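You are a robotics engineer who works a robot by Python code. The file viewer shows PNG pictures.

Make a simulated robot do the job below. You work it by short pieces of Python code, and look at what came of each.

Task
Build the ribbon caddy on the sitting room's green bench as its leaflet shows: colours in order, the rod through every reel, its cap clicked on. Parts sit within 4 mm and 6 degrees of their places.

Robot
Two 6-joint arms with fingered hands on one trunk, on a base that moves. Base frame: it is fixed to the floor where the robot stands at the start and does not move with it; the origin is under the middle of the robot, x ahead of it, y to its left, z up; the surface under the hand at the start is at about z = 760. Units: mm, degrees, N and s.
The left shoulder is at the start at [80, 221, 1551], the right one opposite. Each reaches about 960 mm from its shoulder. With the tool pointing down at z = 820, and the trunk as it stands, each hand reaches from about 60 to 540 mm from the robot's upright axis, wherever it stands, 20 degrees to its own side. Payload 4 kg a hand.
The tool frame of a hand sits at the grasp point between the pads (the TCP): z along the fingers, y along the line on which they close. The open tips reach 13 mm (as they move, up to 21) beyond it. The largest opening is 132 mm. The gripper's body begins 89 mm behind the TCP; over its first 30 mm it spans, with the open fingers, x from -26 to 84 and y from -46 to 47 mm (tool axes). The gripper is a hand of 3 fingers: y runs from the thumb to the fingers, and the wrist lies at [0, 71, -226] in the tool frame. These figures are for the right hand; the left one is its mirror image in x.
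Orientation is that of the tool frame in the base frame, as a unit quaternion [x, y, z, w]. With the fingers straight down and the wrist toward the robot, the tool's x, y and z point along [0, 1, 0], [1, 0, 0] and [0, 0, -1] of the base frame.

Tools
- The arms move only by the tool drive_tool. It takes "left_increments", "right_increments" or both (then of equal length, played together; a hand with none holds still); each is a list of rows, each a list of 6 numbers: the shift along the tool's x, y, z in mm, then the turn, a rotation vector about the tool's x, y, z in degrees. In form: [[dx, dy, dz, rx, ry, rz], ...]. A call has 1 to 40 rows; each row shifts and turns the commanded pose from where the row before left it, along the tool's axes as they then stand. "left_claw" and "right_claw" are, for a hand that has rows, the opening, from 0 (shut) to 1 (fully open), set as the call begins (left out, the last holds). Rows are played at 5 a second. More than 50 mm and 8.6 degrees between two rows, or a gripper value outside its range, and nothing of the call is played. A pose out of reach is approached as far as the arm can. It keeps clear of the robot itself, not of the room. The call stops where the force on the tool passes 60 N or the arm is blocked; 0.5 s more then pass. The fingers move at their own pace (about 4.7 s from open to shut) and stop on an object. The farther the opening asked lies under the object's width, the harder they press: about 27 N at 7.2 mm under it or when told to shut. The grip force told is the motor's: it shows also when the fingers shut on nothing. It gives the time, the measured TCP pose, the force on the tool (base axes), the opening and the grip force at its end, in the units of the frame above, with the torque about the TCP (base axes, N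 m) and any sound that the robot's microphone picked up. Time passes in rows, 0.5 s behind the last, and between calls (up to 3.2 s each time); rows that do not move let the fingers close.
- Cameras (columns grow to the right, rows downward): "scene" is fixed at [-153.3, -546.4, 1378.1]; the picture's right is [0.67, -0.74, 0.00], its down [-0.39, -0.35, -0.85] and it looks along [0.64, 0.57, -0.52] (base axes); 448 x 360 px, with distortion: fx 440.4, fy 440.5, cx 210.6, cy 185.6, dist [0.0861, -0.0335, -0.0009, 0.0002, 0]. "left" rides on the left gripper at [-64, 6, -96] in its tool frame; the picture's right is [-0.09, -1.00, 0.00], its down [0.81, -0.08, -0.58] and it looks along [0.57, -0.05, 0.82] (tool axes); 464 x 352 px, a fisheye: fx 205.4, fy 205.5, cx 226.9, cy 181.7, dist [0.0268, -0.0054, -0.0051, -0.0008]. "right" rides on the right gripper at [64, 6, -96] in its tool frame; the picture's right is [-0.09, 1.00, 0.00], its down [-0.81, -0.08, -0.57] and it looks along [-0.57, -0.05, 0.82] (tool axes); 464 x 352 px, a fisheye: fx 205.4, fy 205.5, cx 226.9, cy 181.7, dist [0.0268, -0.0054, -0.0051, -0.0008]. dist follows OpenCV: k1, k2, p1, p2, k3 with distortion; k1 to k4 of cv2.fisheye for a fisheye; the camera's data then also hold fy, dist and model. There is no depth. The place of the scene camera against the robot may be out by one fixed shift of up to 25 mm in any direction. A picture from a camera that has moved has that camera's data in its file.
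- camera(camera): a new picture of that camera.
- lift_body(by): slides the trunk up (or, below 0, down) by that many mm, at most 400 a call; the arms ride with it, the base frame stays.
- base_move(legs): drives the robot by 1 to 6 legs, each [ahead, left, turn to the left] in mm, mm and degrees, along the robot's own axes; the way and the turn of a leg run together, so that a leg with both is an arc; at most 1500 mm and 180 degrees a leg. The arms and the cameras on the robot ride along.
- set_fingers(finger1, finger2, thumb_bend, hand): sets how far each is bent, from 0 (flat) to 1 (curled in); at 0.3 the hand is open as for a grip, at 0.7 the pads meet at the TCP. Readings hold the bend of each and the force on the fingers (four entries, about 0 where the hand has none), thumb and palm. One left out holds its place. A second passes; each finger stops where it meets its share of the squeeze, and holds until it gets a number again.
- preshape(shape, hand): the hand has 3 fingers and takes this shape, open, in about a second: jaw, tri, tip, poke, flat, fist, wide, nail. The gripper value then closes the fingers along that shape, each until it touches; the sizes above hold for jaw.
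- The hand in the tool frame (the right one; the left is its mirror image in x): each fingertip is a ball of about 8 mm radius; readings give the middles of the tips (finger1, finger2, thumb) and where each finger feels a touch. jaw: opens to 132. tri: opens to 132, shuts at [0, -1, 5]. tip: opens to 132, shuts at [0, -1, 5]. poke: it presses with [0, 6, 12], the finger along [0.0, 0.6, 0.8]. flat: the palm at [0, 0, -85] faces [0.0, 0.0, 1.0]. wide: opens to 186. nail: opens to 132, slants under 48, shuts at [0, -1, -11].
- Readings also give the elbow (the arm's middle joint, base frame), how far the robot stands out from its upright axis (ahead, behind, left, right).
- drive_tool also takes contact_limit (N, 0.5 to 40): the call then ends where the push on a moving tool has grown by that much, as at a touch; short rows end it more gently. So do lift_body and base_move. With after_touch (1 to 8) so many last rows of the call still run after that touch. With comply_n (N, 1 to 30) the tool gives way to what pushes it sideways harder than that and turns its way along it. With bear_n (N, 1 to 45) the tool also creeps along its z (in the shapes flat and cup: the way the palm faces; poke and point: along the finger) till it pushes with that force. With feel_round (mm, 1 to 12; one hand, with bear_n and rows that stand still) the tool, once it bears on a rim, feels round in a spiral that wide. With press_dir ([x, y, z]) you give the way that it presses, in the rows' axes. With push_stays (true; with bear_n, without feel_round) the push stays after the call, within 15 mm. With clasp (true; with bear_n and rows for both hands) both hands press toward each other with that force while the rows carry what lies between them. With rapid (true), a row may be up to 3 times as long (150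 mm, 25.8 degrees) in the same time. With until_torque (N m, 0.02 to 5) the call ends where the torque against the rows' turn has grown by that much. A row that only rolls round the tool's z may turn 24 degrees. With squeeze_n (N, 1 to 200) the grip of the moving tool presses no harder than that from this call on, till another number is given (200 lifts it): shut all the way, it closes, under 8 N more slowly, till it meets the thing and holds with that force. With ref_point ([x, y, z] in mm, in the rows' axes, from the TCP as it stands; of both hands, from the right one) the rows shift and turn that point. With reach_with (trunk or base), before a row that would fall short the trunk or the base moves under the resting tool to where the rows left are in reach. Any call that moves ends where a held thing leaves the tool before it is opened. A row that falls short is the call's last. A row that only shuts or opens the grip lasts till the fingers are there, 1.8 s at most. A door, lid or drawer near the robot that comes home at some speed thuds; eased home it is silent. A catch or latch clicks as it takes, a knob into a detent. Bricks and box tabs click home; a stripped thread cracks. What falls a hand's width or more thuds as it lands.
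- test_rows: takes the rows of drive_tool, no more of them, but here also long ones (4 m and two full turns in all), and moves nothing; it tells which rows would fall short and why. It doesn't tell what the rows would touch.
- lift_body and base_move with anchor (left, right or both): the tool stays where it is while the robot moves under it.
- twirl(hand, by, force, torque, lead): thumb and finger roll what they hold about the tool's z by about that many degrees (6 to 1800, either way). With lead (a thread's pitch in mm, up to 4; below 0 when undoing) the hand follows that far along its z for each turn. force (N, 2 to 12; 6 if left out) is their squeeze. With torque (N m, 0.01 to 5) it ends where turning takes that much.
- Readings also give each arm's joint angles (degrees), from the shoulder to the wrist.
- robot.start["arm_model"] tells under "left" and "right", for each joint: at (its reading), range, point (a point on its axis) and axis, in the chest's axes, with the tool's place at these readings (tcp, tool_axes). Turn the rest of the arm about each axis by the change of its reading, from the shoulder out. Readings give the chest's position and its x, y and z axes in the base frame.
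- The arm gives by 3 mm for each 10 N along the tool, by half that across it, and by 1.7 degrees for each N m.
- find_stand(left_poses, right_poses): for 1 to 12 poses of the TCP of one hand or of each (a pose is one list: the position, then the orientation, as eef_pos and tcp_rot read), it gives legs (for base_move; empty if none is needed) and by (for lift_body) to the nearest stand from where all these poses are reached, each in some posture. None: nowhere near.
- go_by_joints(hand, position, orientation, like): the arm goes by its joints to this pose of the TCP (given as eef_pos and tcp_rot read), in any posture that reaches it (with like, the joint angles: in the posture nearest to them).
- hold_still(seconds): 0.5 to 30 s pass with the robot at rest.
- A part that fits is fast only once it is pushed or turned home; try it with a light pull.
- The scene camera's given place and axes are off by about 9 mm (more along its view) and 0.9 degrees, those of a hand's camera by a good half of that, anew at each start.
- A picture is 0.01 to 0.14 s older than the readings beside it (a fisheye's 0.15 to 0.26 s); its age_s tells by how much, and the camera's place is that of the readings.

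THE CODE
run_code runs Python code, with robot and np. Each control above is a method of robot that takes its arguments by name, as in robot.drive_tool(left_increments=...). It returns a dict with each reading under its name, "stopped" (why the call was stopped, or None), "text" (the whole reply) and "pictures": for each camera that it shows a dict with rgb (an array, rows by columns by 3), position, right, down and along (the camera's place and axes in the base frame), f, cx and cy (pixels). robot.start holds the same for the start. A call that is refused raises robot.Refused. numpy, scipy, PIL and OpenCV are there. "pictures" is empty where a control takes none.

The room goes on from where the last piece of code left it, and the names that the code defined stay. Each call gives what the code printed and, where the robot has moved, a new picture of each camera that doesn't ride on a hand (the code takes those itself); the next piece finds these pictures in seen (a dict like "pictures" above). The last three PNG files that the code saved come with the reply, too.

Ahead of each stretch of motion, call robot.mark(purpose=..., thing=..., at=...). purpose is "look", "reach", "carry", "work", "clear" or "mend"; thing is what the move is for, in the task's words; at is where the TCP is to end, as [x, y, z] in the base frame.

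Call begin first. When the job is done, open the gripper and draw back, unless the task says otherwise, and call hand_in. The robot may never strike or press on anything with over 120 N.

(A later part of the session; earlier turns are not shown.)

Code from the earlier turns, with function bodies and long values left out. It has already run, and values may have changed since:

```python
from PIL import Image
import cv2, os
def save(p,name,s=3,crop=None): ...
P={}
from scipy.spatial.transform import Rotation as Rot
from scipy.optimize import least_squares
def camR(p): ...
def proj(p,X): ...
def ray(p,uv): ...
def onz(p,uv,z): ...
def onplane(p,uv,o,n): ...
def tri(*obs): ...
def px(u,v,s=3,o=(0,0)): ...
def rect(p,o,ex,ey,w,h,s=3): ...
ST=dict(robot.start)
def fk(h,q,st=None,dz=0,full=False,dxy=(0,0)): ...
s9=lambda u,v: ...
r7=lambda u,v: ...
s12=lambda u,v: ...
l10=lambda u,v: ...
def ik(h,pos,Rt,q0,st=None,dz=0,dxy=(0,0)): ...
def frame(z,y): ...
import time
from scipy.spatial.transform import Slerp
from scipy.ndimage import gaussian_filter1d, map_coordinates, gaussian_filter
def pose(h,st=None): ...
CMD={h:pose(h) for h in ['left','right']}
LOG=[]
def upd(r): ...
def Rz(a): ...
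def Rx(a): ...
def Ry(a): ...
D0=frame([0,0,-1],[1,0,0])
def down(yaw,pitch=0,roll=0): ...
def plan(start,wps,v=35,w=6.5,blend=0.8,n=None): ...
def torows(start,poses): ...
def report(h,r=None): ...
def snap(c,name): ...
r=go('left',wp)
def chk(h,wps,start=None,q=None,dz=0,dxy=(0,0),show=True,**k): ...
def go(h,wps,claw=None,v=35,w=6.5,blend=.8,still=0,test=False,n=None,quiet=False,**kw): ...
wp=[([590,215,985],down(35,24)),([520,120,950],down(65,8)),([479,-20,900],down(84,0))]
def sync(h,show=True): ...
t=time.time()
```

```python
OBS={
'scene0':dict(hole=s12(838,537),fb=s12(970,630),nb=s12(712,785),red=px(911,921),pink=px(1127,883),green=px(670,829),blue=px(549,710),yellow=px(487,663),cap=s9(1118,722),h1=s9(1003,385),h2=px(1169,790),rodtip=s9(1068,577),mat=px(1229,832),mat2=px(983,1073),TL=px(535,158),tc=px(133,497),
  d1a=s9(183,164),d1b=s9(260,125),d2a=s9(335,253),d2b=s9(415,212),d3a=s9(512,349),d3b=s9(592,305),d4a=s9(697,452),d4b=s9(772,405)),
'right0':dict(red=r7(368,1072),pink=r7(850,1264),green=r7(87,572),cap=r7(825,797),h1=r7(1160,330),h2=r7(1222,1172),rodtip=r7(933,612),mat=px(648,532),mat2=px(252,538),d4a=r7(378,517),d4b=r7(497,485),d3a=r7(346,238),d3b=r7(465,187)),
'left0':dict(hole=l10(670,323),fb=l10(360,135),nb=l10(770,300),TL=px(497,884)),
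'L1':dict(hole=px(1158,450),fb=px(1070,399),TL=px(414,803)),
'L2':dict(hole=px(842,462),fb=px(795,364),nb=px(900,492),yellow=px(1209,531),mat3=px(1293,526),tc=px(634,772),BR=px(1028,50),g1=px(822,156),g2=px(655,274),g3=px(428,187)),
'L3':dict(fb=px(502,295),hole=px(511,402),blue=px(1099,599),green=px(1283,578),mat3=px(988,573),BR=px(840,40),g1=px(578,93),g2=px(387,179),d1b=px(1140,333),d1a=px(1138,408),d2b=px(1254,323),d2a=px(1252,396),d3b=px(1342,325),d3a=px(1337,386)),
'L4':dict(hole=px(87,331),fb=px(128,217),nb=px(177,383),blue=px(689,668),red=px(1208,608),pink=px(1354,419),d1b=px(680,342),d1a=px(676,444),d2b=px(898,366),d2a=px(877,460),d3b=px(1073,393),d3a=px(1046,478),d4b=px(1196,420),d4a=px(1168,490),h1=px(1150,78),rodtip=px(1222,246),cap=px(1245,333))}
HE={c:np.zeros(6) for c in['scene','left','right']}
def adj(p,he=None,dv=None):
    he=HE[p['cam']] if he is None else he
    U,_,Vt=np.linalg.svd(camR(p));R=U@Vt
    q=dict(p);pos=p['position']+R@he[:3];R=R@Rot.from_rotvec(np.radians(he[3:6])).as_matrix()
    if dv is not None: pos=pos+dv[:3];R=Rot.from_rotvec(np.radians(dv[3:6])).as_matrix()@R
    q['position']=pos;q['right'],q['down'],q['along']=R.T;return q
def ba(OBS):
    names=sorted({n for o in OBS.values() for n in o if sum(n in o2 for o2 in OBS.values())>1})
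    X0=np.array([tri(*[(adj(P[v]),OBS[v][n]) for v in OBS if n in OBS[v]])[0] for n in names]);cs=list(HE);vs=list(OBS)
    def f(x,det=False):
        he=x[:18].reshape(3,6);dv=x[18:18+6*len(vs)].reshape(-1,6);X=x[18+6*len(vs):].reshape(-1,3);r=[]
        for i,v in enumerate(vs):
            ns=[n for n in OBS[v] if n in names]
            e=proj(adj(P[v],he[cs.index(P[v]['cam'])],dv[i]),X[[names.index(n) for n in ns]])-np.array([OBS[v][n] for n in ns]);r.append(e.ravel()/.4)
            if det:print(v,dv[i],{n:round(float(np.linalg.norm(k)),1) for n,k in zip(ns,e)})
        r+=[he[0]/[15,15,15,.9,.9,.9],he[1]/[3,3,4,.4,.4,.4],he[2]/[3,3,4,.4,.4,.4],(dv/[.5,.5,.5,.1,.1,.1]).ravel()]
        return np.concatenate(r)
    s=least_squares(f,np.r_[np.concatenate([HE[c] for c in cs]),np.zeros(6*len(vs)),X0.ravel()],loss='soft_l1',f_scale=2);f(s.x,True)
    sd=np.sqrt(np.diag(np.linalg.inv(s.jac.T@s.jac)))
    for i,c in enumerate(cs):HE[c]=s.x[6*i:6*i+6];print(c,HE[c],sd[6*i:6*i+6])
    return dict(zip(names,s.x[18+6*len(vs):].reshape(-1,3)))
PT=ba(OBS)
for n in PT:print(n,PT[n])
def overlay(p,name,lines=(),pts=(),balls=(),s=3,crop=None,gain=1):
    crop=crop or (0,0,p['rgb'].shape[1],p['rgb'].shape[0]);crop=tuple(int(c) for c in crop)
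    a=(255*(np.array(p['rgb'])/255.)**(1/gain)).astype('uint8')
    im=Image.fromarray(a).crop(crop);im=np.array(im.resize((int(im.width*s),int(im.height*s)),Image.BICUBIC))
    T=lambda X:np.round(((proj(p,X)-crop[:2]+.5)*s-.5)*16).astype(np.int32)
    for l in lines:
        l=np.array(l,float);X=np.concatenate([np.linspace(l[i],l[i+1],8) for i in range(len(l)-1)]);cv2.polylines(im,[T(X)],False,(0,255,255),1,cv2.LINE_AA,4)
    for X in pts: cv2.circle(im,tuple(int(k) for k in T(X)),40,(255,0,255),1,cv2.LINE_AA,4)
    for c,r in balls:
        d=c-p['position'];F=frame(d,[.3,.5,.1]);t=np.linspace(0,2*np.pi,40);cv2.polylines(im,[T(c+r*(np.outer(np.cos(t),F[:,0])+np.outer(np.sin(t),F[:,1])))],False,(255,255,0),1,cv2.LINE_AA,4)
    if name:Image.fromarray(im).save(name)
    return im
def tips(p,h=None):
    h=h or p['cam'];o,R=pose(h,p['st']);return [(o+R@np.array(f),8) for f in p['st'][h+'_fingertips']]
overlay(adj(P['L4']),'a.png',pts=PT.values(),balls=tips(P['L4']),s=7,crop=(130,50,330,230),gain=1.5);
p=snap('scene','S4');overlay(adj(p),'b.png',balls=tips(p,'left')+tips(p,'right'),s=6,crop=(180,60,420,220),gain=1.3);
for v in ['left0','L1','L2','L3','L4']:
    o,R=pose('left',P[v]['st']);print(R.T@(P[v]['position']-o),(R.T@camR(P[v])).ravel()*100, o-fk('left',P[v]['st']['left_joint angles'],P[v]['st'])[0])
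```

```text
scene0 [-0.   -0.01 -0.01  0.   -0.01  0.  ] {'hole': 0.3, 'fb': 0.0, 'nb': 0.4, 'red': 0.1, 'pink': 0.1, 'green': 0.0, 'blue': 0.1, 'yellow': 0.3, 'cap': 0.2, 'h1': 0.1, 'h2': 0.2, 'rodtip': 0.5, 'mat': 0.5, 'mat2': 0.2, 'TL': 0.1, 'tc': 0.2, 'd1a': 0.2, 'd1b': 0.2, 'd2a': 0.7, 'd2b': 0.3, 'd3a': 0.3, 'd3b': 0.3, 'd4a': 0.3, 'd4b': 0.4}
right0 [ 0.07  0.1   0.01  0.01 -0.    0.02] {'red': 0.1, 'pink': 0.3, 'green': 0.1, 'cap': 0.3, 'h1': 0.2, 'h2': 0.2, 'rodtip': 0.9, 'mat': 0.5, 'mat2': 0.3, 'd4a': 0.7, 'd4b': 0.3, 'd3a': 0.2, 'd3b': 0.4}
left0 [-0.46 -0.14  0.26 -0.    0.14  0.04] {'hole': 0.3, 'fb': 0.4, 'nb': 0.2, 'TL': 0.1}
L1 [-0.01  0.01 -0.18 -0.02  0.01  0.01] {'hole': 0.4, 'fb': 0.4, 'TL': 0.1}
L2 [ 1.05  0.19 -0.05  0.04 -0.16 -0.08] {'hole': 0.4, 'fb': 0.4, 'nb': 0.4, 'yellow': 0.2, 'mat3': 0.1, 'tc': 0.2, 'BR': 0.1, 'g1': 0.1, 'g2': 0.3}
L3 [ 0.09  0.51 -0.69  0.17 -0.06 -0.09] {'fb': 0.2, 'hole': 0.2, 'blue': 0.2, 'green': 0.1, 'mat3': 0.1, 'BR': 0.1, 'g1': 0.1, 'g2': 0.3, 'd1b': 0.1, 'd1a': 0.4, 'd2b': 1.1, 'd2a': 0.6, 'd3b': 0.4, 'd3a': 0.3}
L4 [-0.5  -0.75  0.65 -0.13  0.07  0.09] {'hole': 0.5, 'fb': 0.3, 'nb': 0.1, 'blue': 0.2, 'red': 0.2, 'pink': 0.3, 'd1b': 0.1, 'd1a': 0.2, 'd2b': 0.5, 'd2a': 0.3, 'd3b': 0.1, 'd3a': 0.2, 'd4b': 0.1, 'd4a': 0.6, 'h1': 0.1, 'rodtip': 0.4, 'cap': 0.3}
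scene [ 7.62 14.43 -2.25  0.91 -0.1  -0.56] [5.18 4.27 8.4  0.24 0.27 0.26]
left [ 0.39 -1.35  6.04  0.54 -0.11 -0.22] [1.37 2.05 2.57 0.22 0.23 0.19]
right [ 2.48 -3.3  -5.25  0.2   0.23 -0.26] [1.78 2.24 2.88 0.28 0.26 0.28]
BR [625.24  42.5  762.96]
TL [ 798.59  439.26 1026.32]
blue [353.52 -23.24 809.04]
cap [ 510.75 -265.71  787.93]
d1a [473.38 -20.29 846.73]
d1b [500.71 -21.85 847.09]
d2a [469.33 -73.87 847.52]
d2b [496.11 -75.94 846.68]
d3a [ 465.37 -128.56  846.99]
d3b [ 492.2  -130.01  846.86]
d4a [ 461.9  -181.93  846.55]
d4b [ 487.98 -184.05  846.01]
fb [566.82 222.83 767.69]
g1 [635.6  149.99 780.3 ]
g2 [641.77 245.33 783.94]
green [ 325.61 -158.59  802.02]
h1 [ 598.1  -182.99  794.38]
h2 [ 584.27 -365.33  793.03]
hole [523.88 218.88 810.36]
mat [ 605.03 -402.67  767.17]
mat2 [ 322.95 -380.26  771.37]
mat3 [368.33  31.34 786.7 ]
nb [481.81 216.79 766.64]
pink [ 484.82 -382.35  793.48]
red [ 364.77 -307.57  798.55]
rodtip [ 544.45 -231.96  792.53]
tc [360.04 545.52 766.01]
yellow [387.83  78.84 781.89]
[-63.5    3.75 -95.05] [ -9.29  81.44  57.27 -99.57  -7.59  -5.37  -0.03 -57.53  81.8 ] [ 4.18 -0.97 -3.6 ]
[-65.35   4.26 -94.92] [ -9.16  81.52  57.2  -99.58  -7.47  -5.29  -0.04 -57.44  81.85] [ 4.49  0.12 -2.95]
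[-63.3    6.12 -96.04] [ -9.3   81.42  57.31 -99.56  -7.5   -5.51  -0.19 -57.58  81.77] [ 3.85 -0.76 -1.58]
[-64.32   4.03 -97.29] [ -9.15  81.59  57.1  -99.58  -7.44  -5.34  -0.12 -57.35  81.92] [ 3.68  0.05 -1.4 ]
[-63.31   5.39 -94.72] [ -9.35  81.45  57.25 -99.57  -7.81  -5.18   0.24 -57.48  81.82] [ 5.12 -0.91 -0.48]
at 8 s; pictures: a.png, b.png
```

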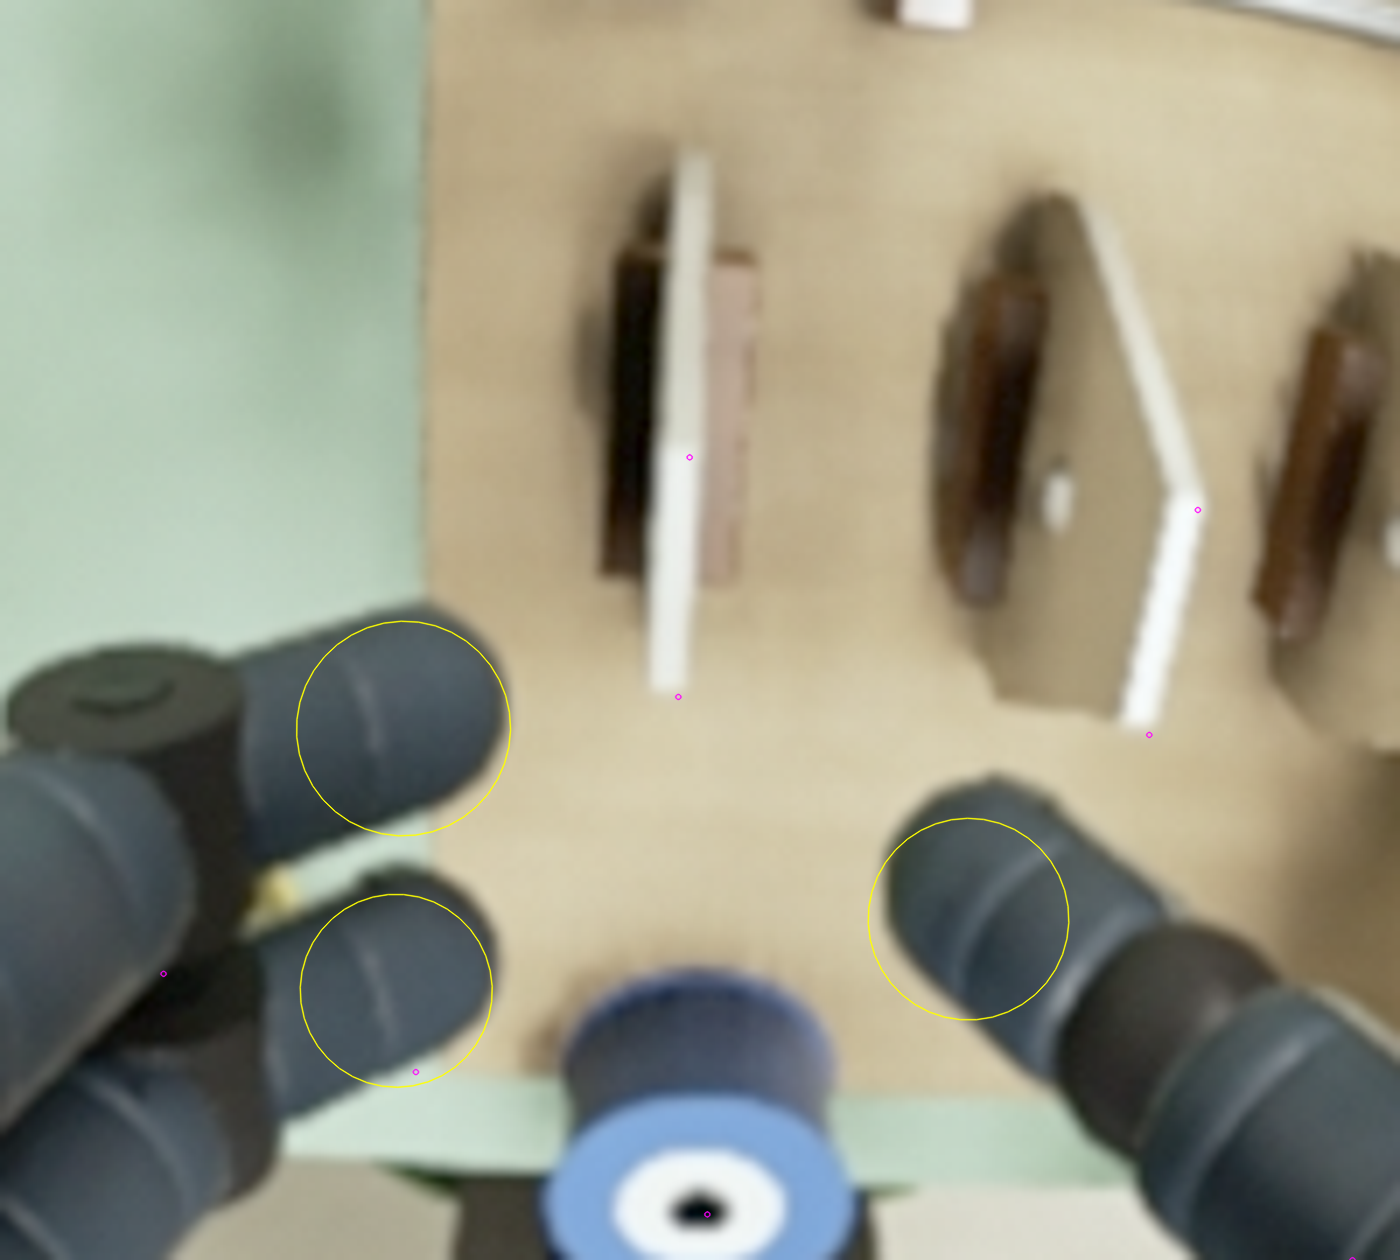

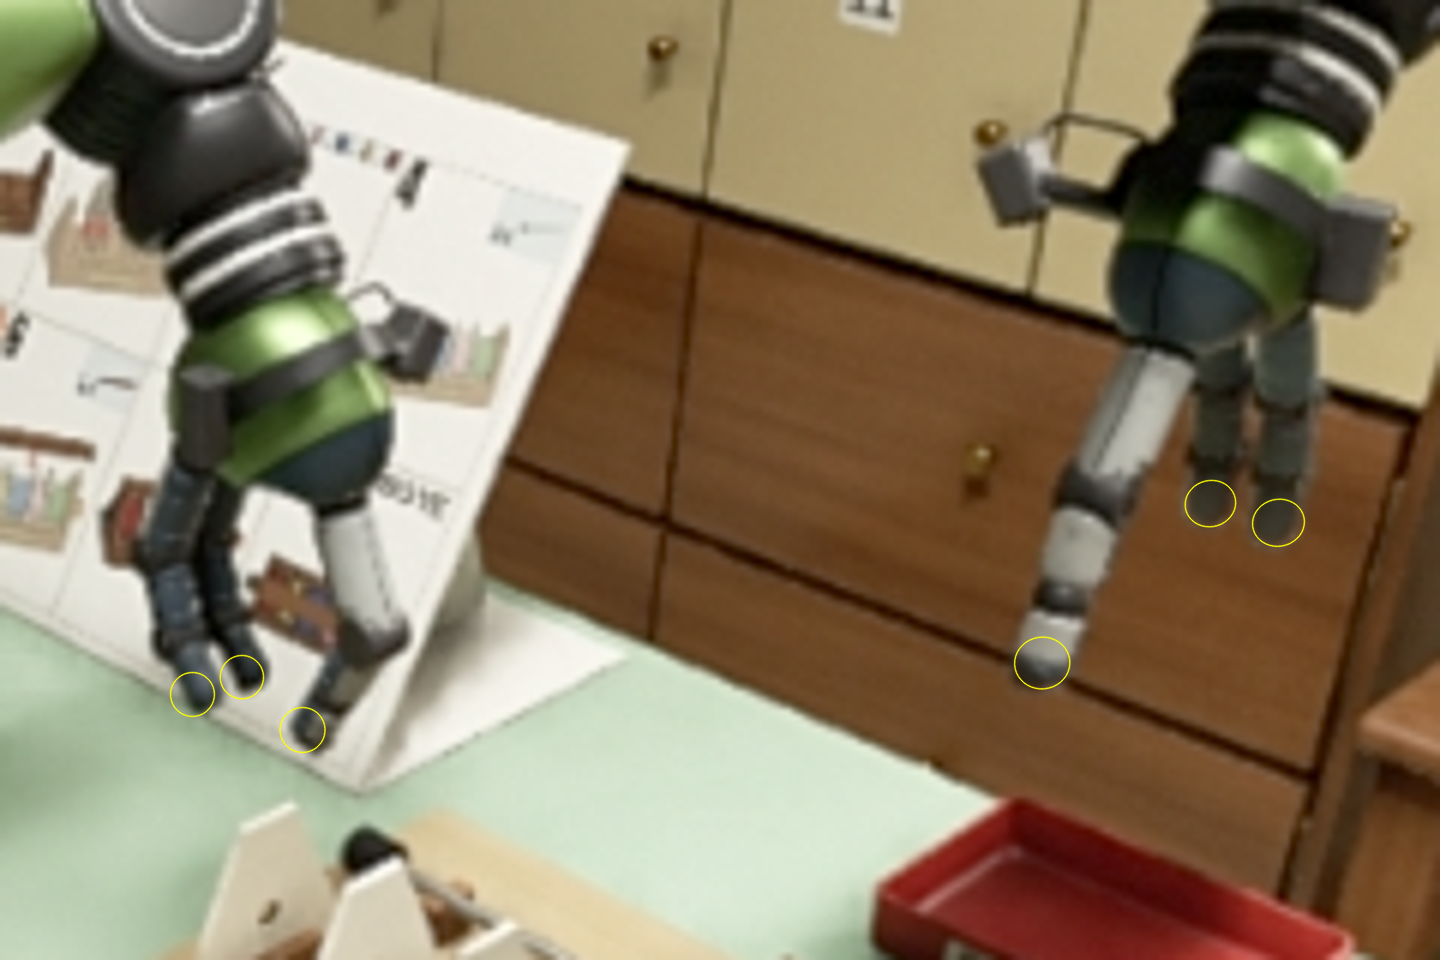

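```python
MNT={}
for h,sg in [('left',-1),('right',1)]:
    al=np.array([-sg*.5723,-.0532,.8183]);al/=np.linalg.norm(al);rt=np.array([-.0925,sg*.9957,0]);rt-=al*(al@rt);rt/=np.linalg.norm(rt)
    MNT[h]=(np.array([sg*64,5.95,-96.]),np.stack([rt,np.cross(al,rt),al],1))
def tcp_from_cam(p):
    U,_,Vt=np.linalg.svd(camR(p));R=U@Vt@MNT[p['cam']][1].T;return p['position']-R@MNT[p['cam']][0],R
P['L2']['cmd']=(np.array([572,195,975.]),down(43,20));P['L3']['cmd']=(np.array([520,120,950.]),down(65,8));P['L4']['cmd']=CMD['left']
def dpose(a,b): return np.r_[a[0]-b[0],np.degrees(Rot.from_matrix(a[1]@b[1].T).as_rotvec())]
for v in ['L2','L3','L4']:
    print(v,dpose(pose('left',P[v]['st']),P[v]['cmd']),dpose(tcp_from_cam(P[v]),P[v]['cmd']))
def snap(c,name):
    r=robot.camera(camera=c);p=dict(r['pictures'][c]);p['cam']=c;p['st']=dict(ST);p['cmds']=dict(CMD);p['name']=name
    if c!='scene':p['cmd']=CMD[c]
    P[name]=p;return p
r=robot.camera(camera='left');print(r['text'],r['pictures']['left']['position'],P['L4']['position'],np.abs(r['pictures']['left']['rgb'].astype(float)-P['L4']['rgb']).mean())
go('left',[([487,-20.7,870],down(85.7)),([487,-20.7,844],None,15)],claw=.14)
p=snap('left','L5');print(dpose(tcp_from_cam(p),p['cmd']))
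overlay(adj(p),'a.png',pts=PT.values(),balls=tips(p),s=7,crop=(130,50,330,230),gain=1.5);
save(p,'c.png')
p=snap('scene','S5');overlay(adj(p),'b.png',balls=tips(p,'left'),s=10,crop=(185,150,285,240),gain=1.3);
```

```text
L2 [-0.9  -0.9   0.1   0.22 -0.04 -0.17] [-1.51 -0.38  0.19  0.18  0.07 -0.12]
L3 [-0.7   1.    1.2   0.21 -0.04 -0.  ] [-1.15 -1.1   2.09  0.13 -0.09 -0.08]
L4 [ 1.5  -0.7   1.    0.12  0.11 -0.31] [ 0.75 -1.   -0.27  0.26  0.11 -0.25]
taken [544.2 -22.5 995.6] [544.2 -22.5 995.6] 3.0969990856844305
left t 9.7 pos [486.2 -20.6 844.3] err [-0.8  0.1  0.3] rerr [-0.11  0.    0.06] F [0.7, -0.1, -0.3] T [0.01, 0.01, 0.01] w 19.7 g 0.1 ff [0.0, 0.1, 0.0, 0.0, 0.1, 0.1] stop None
   > left joints allow a turn about the tool's z of: [90.0, -60.0]
[-0.36 -0.91 -2.07 -0.06 -0.06  0.16]
at 10 s; pictures: scene, a.png, c.png, b.png
```

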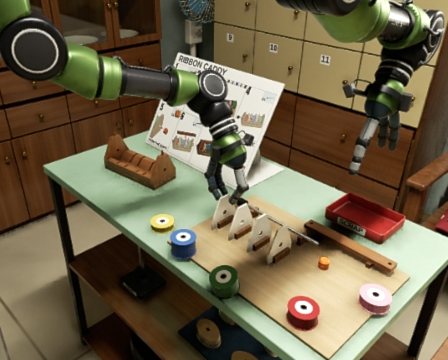

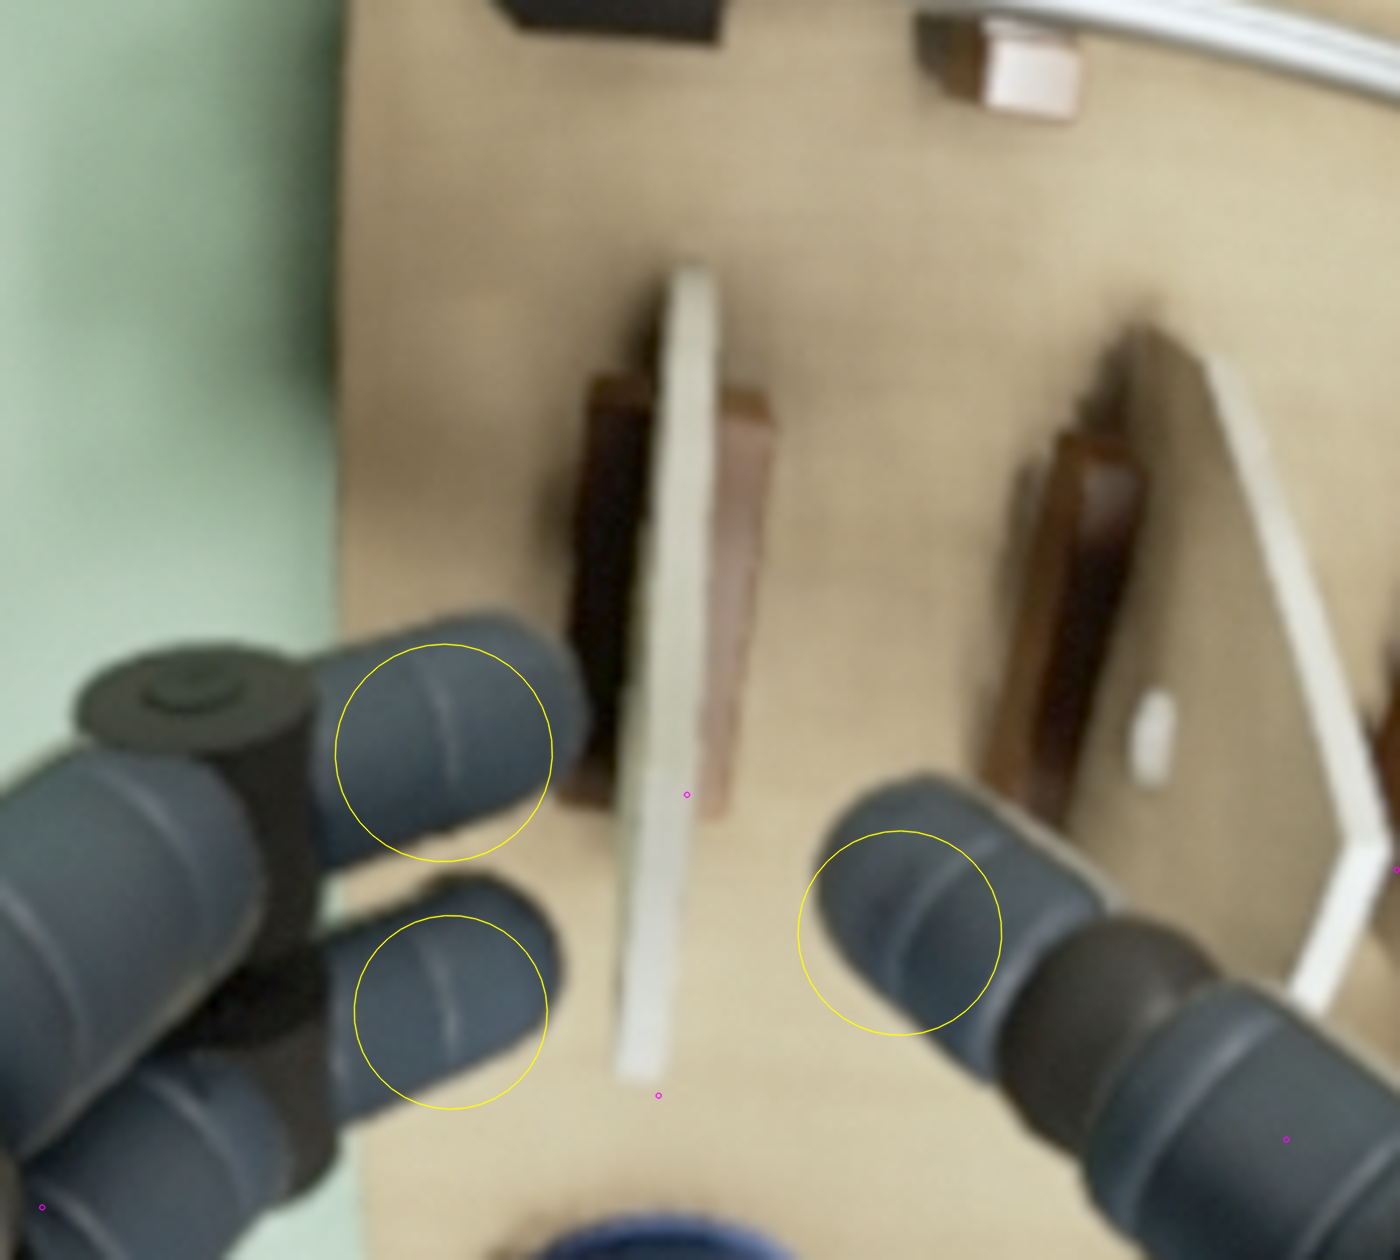

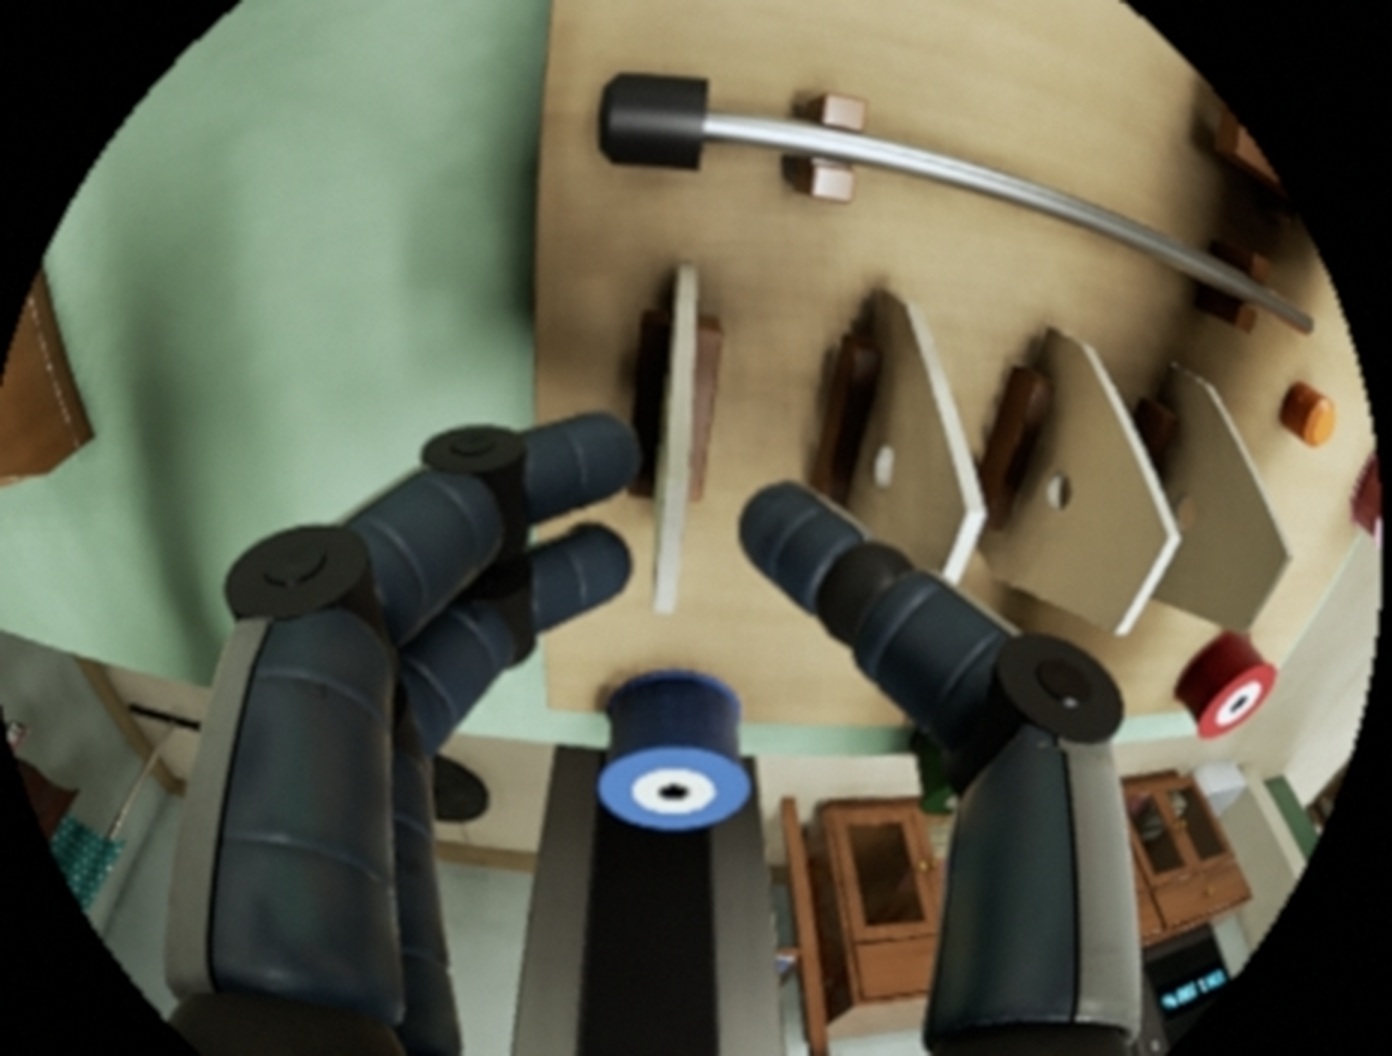

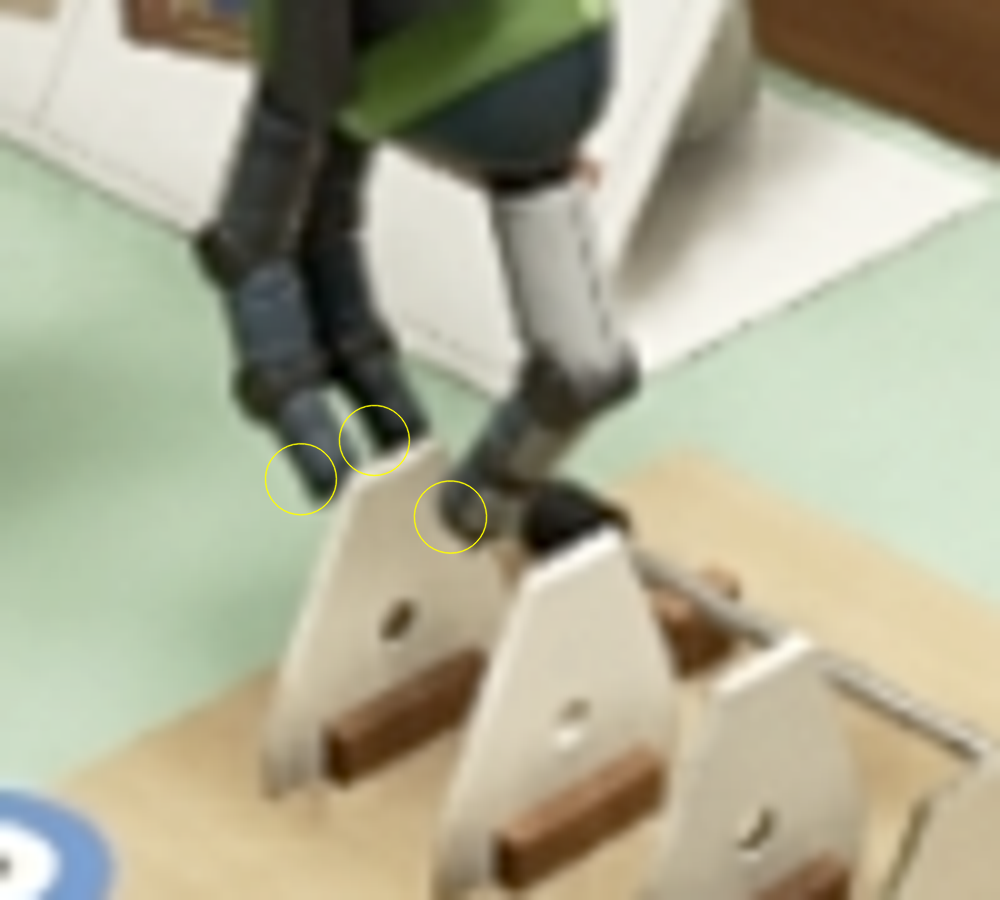

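```python
def mean_pose(L,w=None):
    w=np.ones(len(L)) if w is None else np.array(w,float)
    return (np.average([a[0] for a in L],0,w),Rot.from_matrix(np.array([a[1] for a in L])).mean(w).as_matrix())
def tcp_of(p):
    if 'tcp' not in p:
        L=[tcp_from_cam(p),pose(p['cam'],p['st'])]
        if 'cmd' in p and np.linalg.norm(p['cmd'][0]-mean_pose(L)[0])<2.8 and np.linalg.norm(p['cmd'][0]-L[1][0])>1e-6: L.append(p['cmd'])
        p['tcp']=mean_pose(L)
    return p['tcp']
def adj(p,he=None,dv=None):
    he=HE[p['cam']] if he is None else he
    if dv is None: dv=p.get('dv',np.zeros(6))
    q=dict(p)
    if p['cam']=='scene':
        U,_,Vt=np.linalg.svd(camR(p));R=U@Vt;pos=p['position']
    else:
        o,Rt=tcp_of(p);o=o+dv[:3];Rt=Rot.from_rotvec(np.radians(dv[3:6])).as_matrix()@Rt;q['T']=(o,Rt)
        pos=o+Rt@MNT[p['cam']][0];R=Rt@MNT[p['cam']][1]
    pos=pos+R@he[:3];R=R@Rot.from_rotvec(np.radians(he[3:6])).as_matrix()
    q['position']=pos;q['right'],q['down'],q['along']=R.T;return q
def tips(p,h=None):
    h=h or p['cam'];o,R=adj(p)['T'] if p['cam']==h else pose(h,p['st']);return [(o+R@np.array(f),8) for f in p['st'][h+'_fingertips']]
c7=lambda u,v:px(u,v,7,(130,50))
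OBS['L5']=dict(nb=px(95,436),blue=px(673,792),red=px(1238,704),d1b=c7(671,770),d1a=c7(640,1082),d2b=c7(1363,847),d3b=px(1174,538),d3a=px(1121,633),d4b=px(1290,558),rodtip=px(1313,328),cap=px(1320,422),mat3=px(548,709))
OBS['L4'].update(d1b=c7(680,447),d1a=c7(667,694),d2b=c7(1187,497),d2a=c7(1137,724))
TOOLOBS=[('L5',[-12,16.5,5],c7(480,718)),('L5',[12,16.5,5],c7(467,972)),('L5',[0,-18,4],c7(915,875)),('L4',[-12,21.8,5],c7(400,710)),('L4',[12,21.8,5],c7(402,962)),('L4',[0,-23.2,4],c7(985,880))]
def ba(OBS,show=True):
    names=sorted({n for o in OBS.values() for n in o if sum(n in o2 for o2 in OBS.values())>1})
    X0=np.array([tri(*[(adj(P[v]),OBS[v][n]) for v in OBS if n in OBS[v]])[0] for n in names]);cs=list(HE);vs=list(OBS)
    def f(x,det=False):
        he=x[:18].reshape(3,6);dv=x[18:18+6*len(vs)].reshape(-1,6);X=x[18+6*len(vs):].reshape(-1,3);r=[]
        for i,v in enumerate(vs):
            ns=[n for n in OBS[v] if n in names];q=adj(P[v],he[cs.index(P[v]['cam'])],dv[i])
            e=proj(q,X[[names.index(n) for n in ns]])-np.array([OBS[v][n] for n in ns]);r.append(e.ravel()/.4)
            if det:print(v,dv[i],{n:round(float(np.linalg.norm(k)),1) for n,k in zip(ns,e) if np.linalg.norm(k)>.6})
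            for v2,Xt,uv in TOOLOBS:
                if v2==v:
                    e=proj(q,q['T'][0]+q['T'][1]@Xt)-uv;r.append(e/[1.,2.5])
                    if det:print('  tool',Xt,e)
        r+=[he[0]/[15,15,15,.9,.9,.9],he[1]/[3,3,4,.4,.4,.4],he[2]/[3,3,4,.4,.4,.4],(dv/[.45,.45,.45,.08,.08,.08]).ravel()]
        return np.concatenate(r)
    s=least_squares(f,np.r_[np.concatenate([HE[c] for c in cs]),np.zeros(6*len(vs)),X0.ravel()],loss='soft_l1',f_scale=2);f(s.x,show)
    sd=np.sqrt(np.diag(np.linalg.inv(s.jac.T@s.jac)))
    for i,c in enumerate(cs):HE[c]=s.x[6*i:6*i+6];print(c,HE[c],sd[6*i:6*i+6])
    for i,v in enumerate(vs):P[v]['dv']=s.x[18+6*i:24+6*i]
    return dict(zip(names,s.x[18+6*len(vs):].reshape(-1,3)))
PT=ba(OBS)
for n in PT:print(n,PT[n])
print(adj(P['L5'])['T'][0])
```

```text
scene0 [ 0. -0.  0. -0.  0. -0.] {'d2a': 0.6}
right0 [ 0.02  0.07  0.01 -0.    0.    0.01] {'rodtip': 1.1, 'd4a': 0.7}
left0 [-0.79 -0.15  0.18 -0.02  0.13  0.03] {'fb': 0.6}
L1 [-0.18 -0.32 -0.05 -0.04  0.03  0.02] {}
L2 [ 1.05  0.92 -0.16  0.09 -0.08 -0.07] {}
L3 [ 0.15  1.03 -0.27  0.15 -0.03 -0.1 ] {'mat3': 0.6, 'd2b': 0.7, 'd2a': 0.7}
L4 [-0.6  -0.27 -0.13 -0.02  0.04  0.01] {}
  tool [-12, 21.8, 5] [ 0.54 -0.44]
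  tool [12, 21.8, 5] [0.74 1.07]
  tool [0, -23.2, 4] [-1.23  2.54]
L5 [ 0.48 -1.01  0.47 -0.06 -0.01  0.09] {}
  tool [-12, 16.5, 5] [-0.72 -0.88]
  tool [12, 16.5, 5] [0.52 0.36]
  tool [0, -18, 4] [-0.36  2.49]
scene [  1.48  17.47 -10.78   0.94   0.08  -0.59] [3.61 3.34 5.83 0.19 0.19 0.19]
left [-0.02  0.24  8.    0.62 -0.08 -0.04] [0.4  0.67 1.15 0.19 0.16 0.11]
right [ 0.55 -2.25 -4.4   0.06  0.13 -0.16] [1.48 1.83 1.52 0.25 0.22 0.24]
BR [623.92  43.78 759.15]
TL [ 803.09  447.95 1024.38]
blue [349.75 -21.53 806.38]
cap [ 507.73 -266.83  785.47]
d1a [470.18 -18.75 844.71]
d1b [498.27 -20.78 844.05]
d2a [466.36 -72.88 845.1 ]
d2b [493.86 -74.9  844.25]
d3a [ 461.98 -128.09  844.17]
d3b [ 489.34 -129.77  844.21]
d4a [ 458.5  -182.05  844.28]
d4b [ 484.73 -184.25  843.92]
fb [565.6  226.08 763.9 ]
g1 [634.74 152.42 775.83]
g2 [641.4  249.38 778.33]
green [ 321.03 -158.34  799.35]
h1 [ 596.11 -183.58  791.95]
h2 [ 581.59 -367.46  790.7 ]
hole [522.22 222.28 806.98]
mat [ 602.42 -405.22  764.72]
mat2 [ 317.66 -382.03  768.81]
mat3 [355.47  29.71 772.56]
nb [480.03 220.07 763.39]
pink [ 481.15 -384.46  791.2 ]
red [ 360.06 -308.65  795.82]
rodtip [ 541.67 -232.93  790.26]
tc [357.54 551.82 762.23]
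yellow [384.38  81.   778.77]
[487.09 -21.98 843.88]
at 10 s; pictures: none, as the robot has not moved
```

```python
def rel(h,d,dR=None,**k):
    p,R=CMD[h];return go(h,[(p+np.array(d,float),R if dR is None else dR@R)],**k)
def grip(h,claw,n=3,**kw):
    r=upd(robot.drive_tool(**{h+'_increments':[[0.]*6]*n,h+'_claw':float(claw)},**kw));report(h,r);print('  tips',ST[h+'_fingertips']);return r
rel('left',[-2.9,2.5,-2.5],claw=.1,blend=.4)
grip('left',0,squeeze_n=14)
p=snap('left','L6');overlay(adj(p),'a.png',pts=PT.values(),balls=tips(p),s=7,crop=(130,50,330,230),gain=1.5);
```

```text
left t 10.6 pos [484.5 -17.8 841. ] err [ 0.4  0.4 -0.5] rerr [-0.12 -0.11  0.06] F [-0.2, -0.2, -0.8] T [0.01, -0.01, 0.0] w 13.3 g 0.0 ff [0.0, 0.0, 0.0, 0.1, 0.0, 0.0] stop None
   > left joints allow a turn about the tool's z of: [100.0, -60.0]
left t 12.2 pos [483.4 -18.3 841.8] err [-0.7 -0.1  0.3] rerr [0.   0.   0.06] F [0.4, 0.7, -1.1] T [-0.03, -0.02, 0.0] w 2.5 g 14.2 ff [6.4, 6.3, 0.0, 0.0, 12.4, 0.0] stop None
   > left_mean force: [0.02, 0.44, 0.38]
   > left_touch: [[-10.9, 1.0, 5.3], [12.3, 1.5, 5.9], [0.0, -2.6, 2.9]]
   > right_mean force: [0.03, -0.23, 0.25]
   > left joints allow a turn about the tool's z of: [100.0, -60.0]
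  tips [[-11.8, 7.2, 5.4], [11.9, 7.6, 5.1], [0.3, -9.0, 3.7]]
at 12 s; pictures: scene, a.png
```

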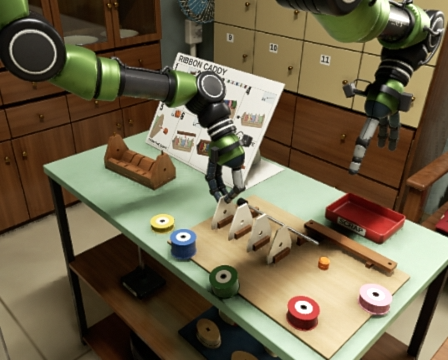

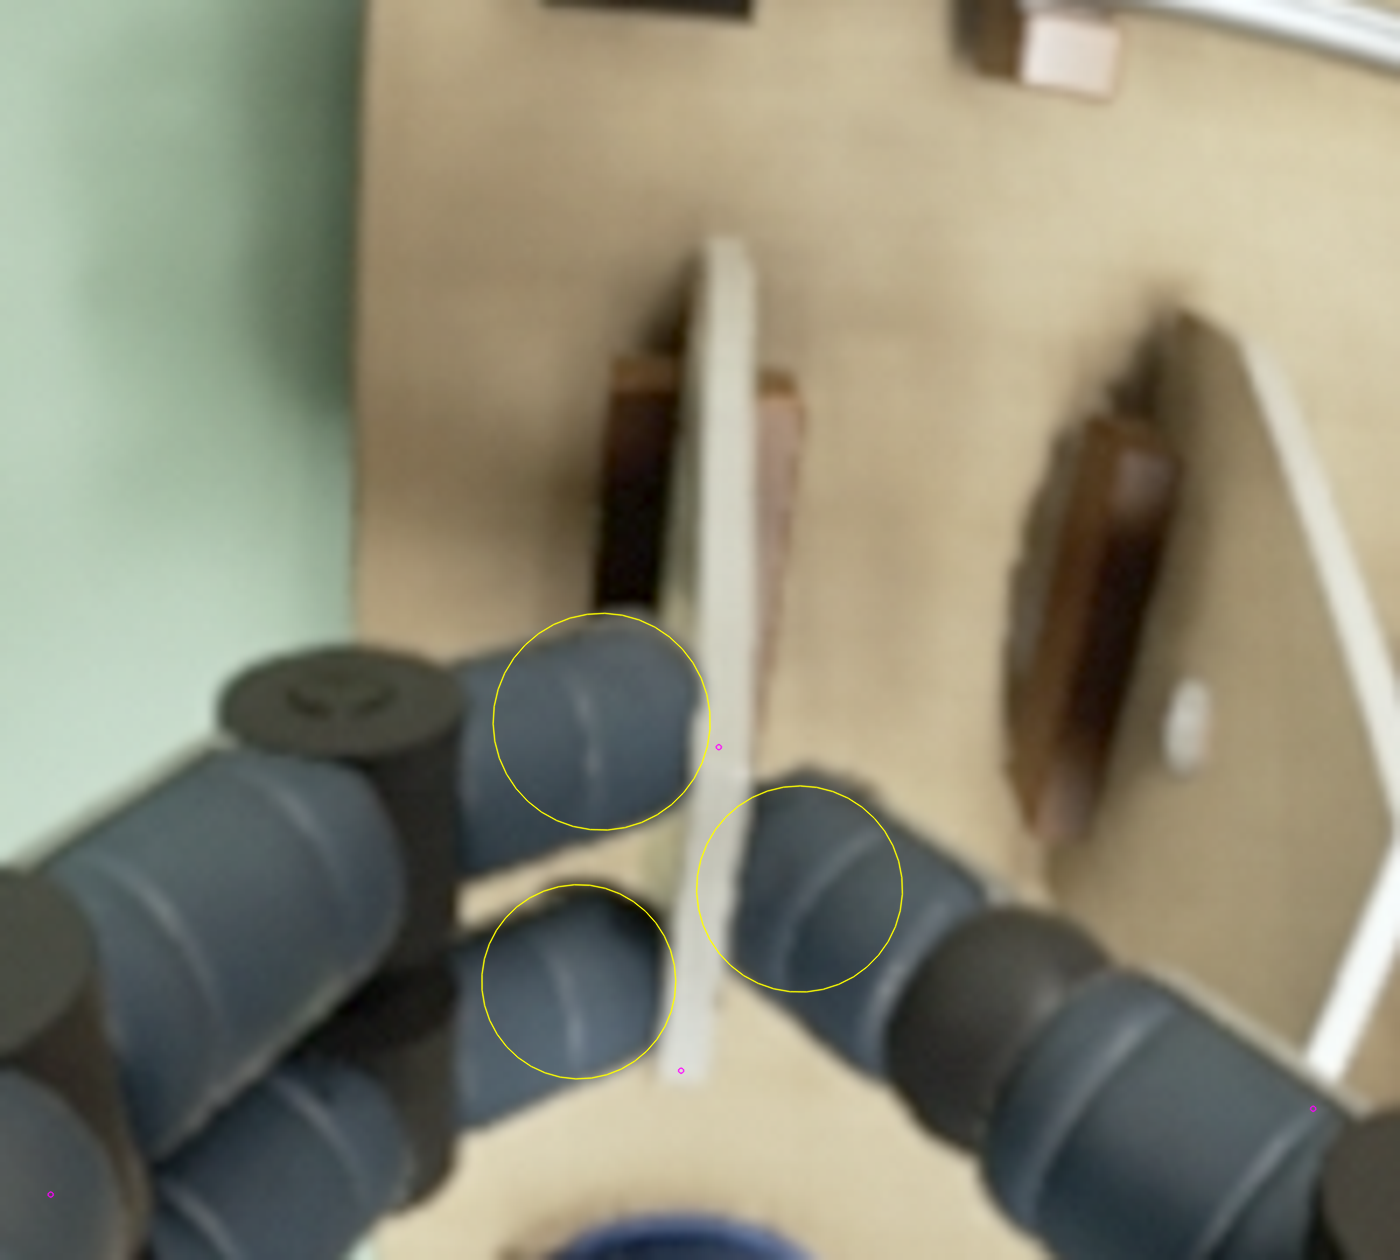

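```python
robot.mark(purpose='carry',thing='first divider',at=[513,362,844])
p0,R0_=CMD['left']
go('left',[(p0+[0,0,35],R0_,14),([490,60,945],down(88)),([515,200,960],down(92)),([520,265,958],down(94.3))])
p=snap('left','L7');overlay(adj(p),'a.png',pts=PT.values(),gain=1.5);
go('left',[([514,345,945],down(94.3)),([513,360,905],down(94.3),20)])
p=snap('left','L8');overlay(adj(p),'b.png',pts=PT.values(),gain=1.5);
p=snap('scene','S8');overlay(adj(p),'c.png',s=10,crop=(90,100,190,200),gain=1.5);
```

```text
left t 15.7 pos [520.1 266.8 957.7] err [ 0.1  1.8 -0.3] rerr [-0.    0.11  0.06] F [0.1, -0.7, -0.3] T [-0.01, -0.01, -0.04] w 2.5 g 14.3 ff [6.3, 6.2, 0.0, 0.0, 12.6, 0.0] stop None
   > left_touch: [[-11.3, 0.6, 3.7], [12.2, 2.3, 4.1], [0.2, -2.5, 2.9]]
   > left joints allow a turn about the tool's z of: [20.0, -80.0]
left t 17.5 pos [512.6 361.  905.3] err [-0.4  1.   0.3] rerr [-0.    0.11  0.06] F [-0.4, 0.6, 0.0] T [0.02, 0.0, -0.05] w 2.5 g 13.6 ff [6.3, 6.3, 0.0, 0.1, 12.5, 0.0] stop None
   > left_touch: [[-10.4, 0.0, 3.4], [12.2, 1.2, 4.2], [-0.4, -2.1, 3.3]]
   > left joints allow a turn about the tool's z of: [40.0, -90.0]
at 17 s; pictures: scene, a.png, b.png, c.png
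```

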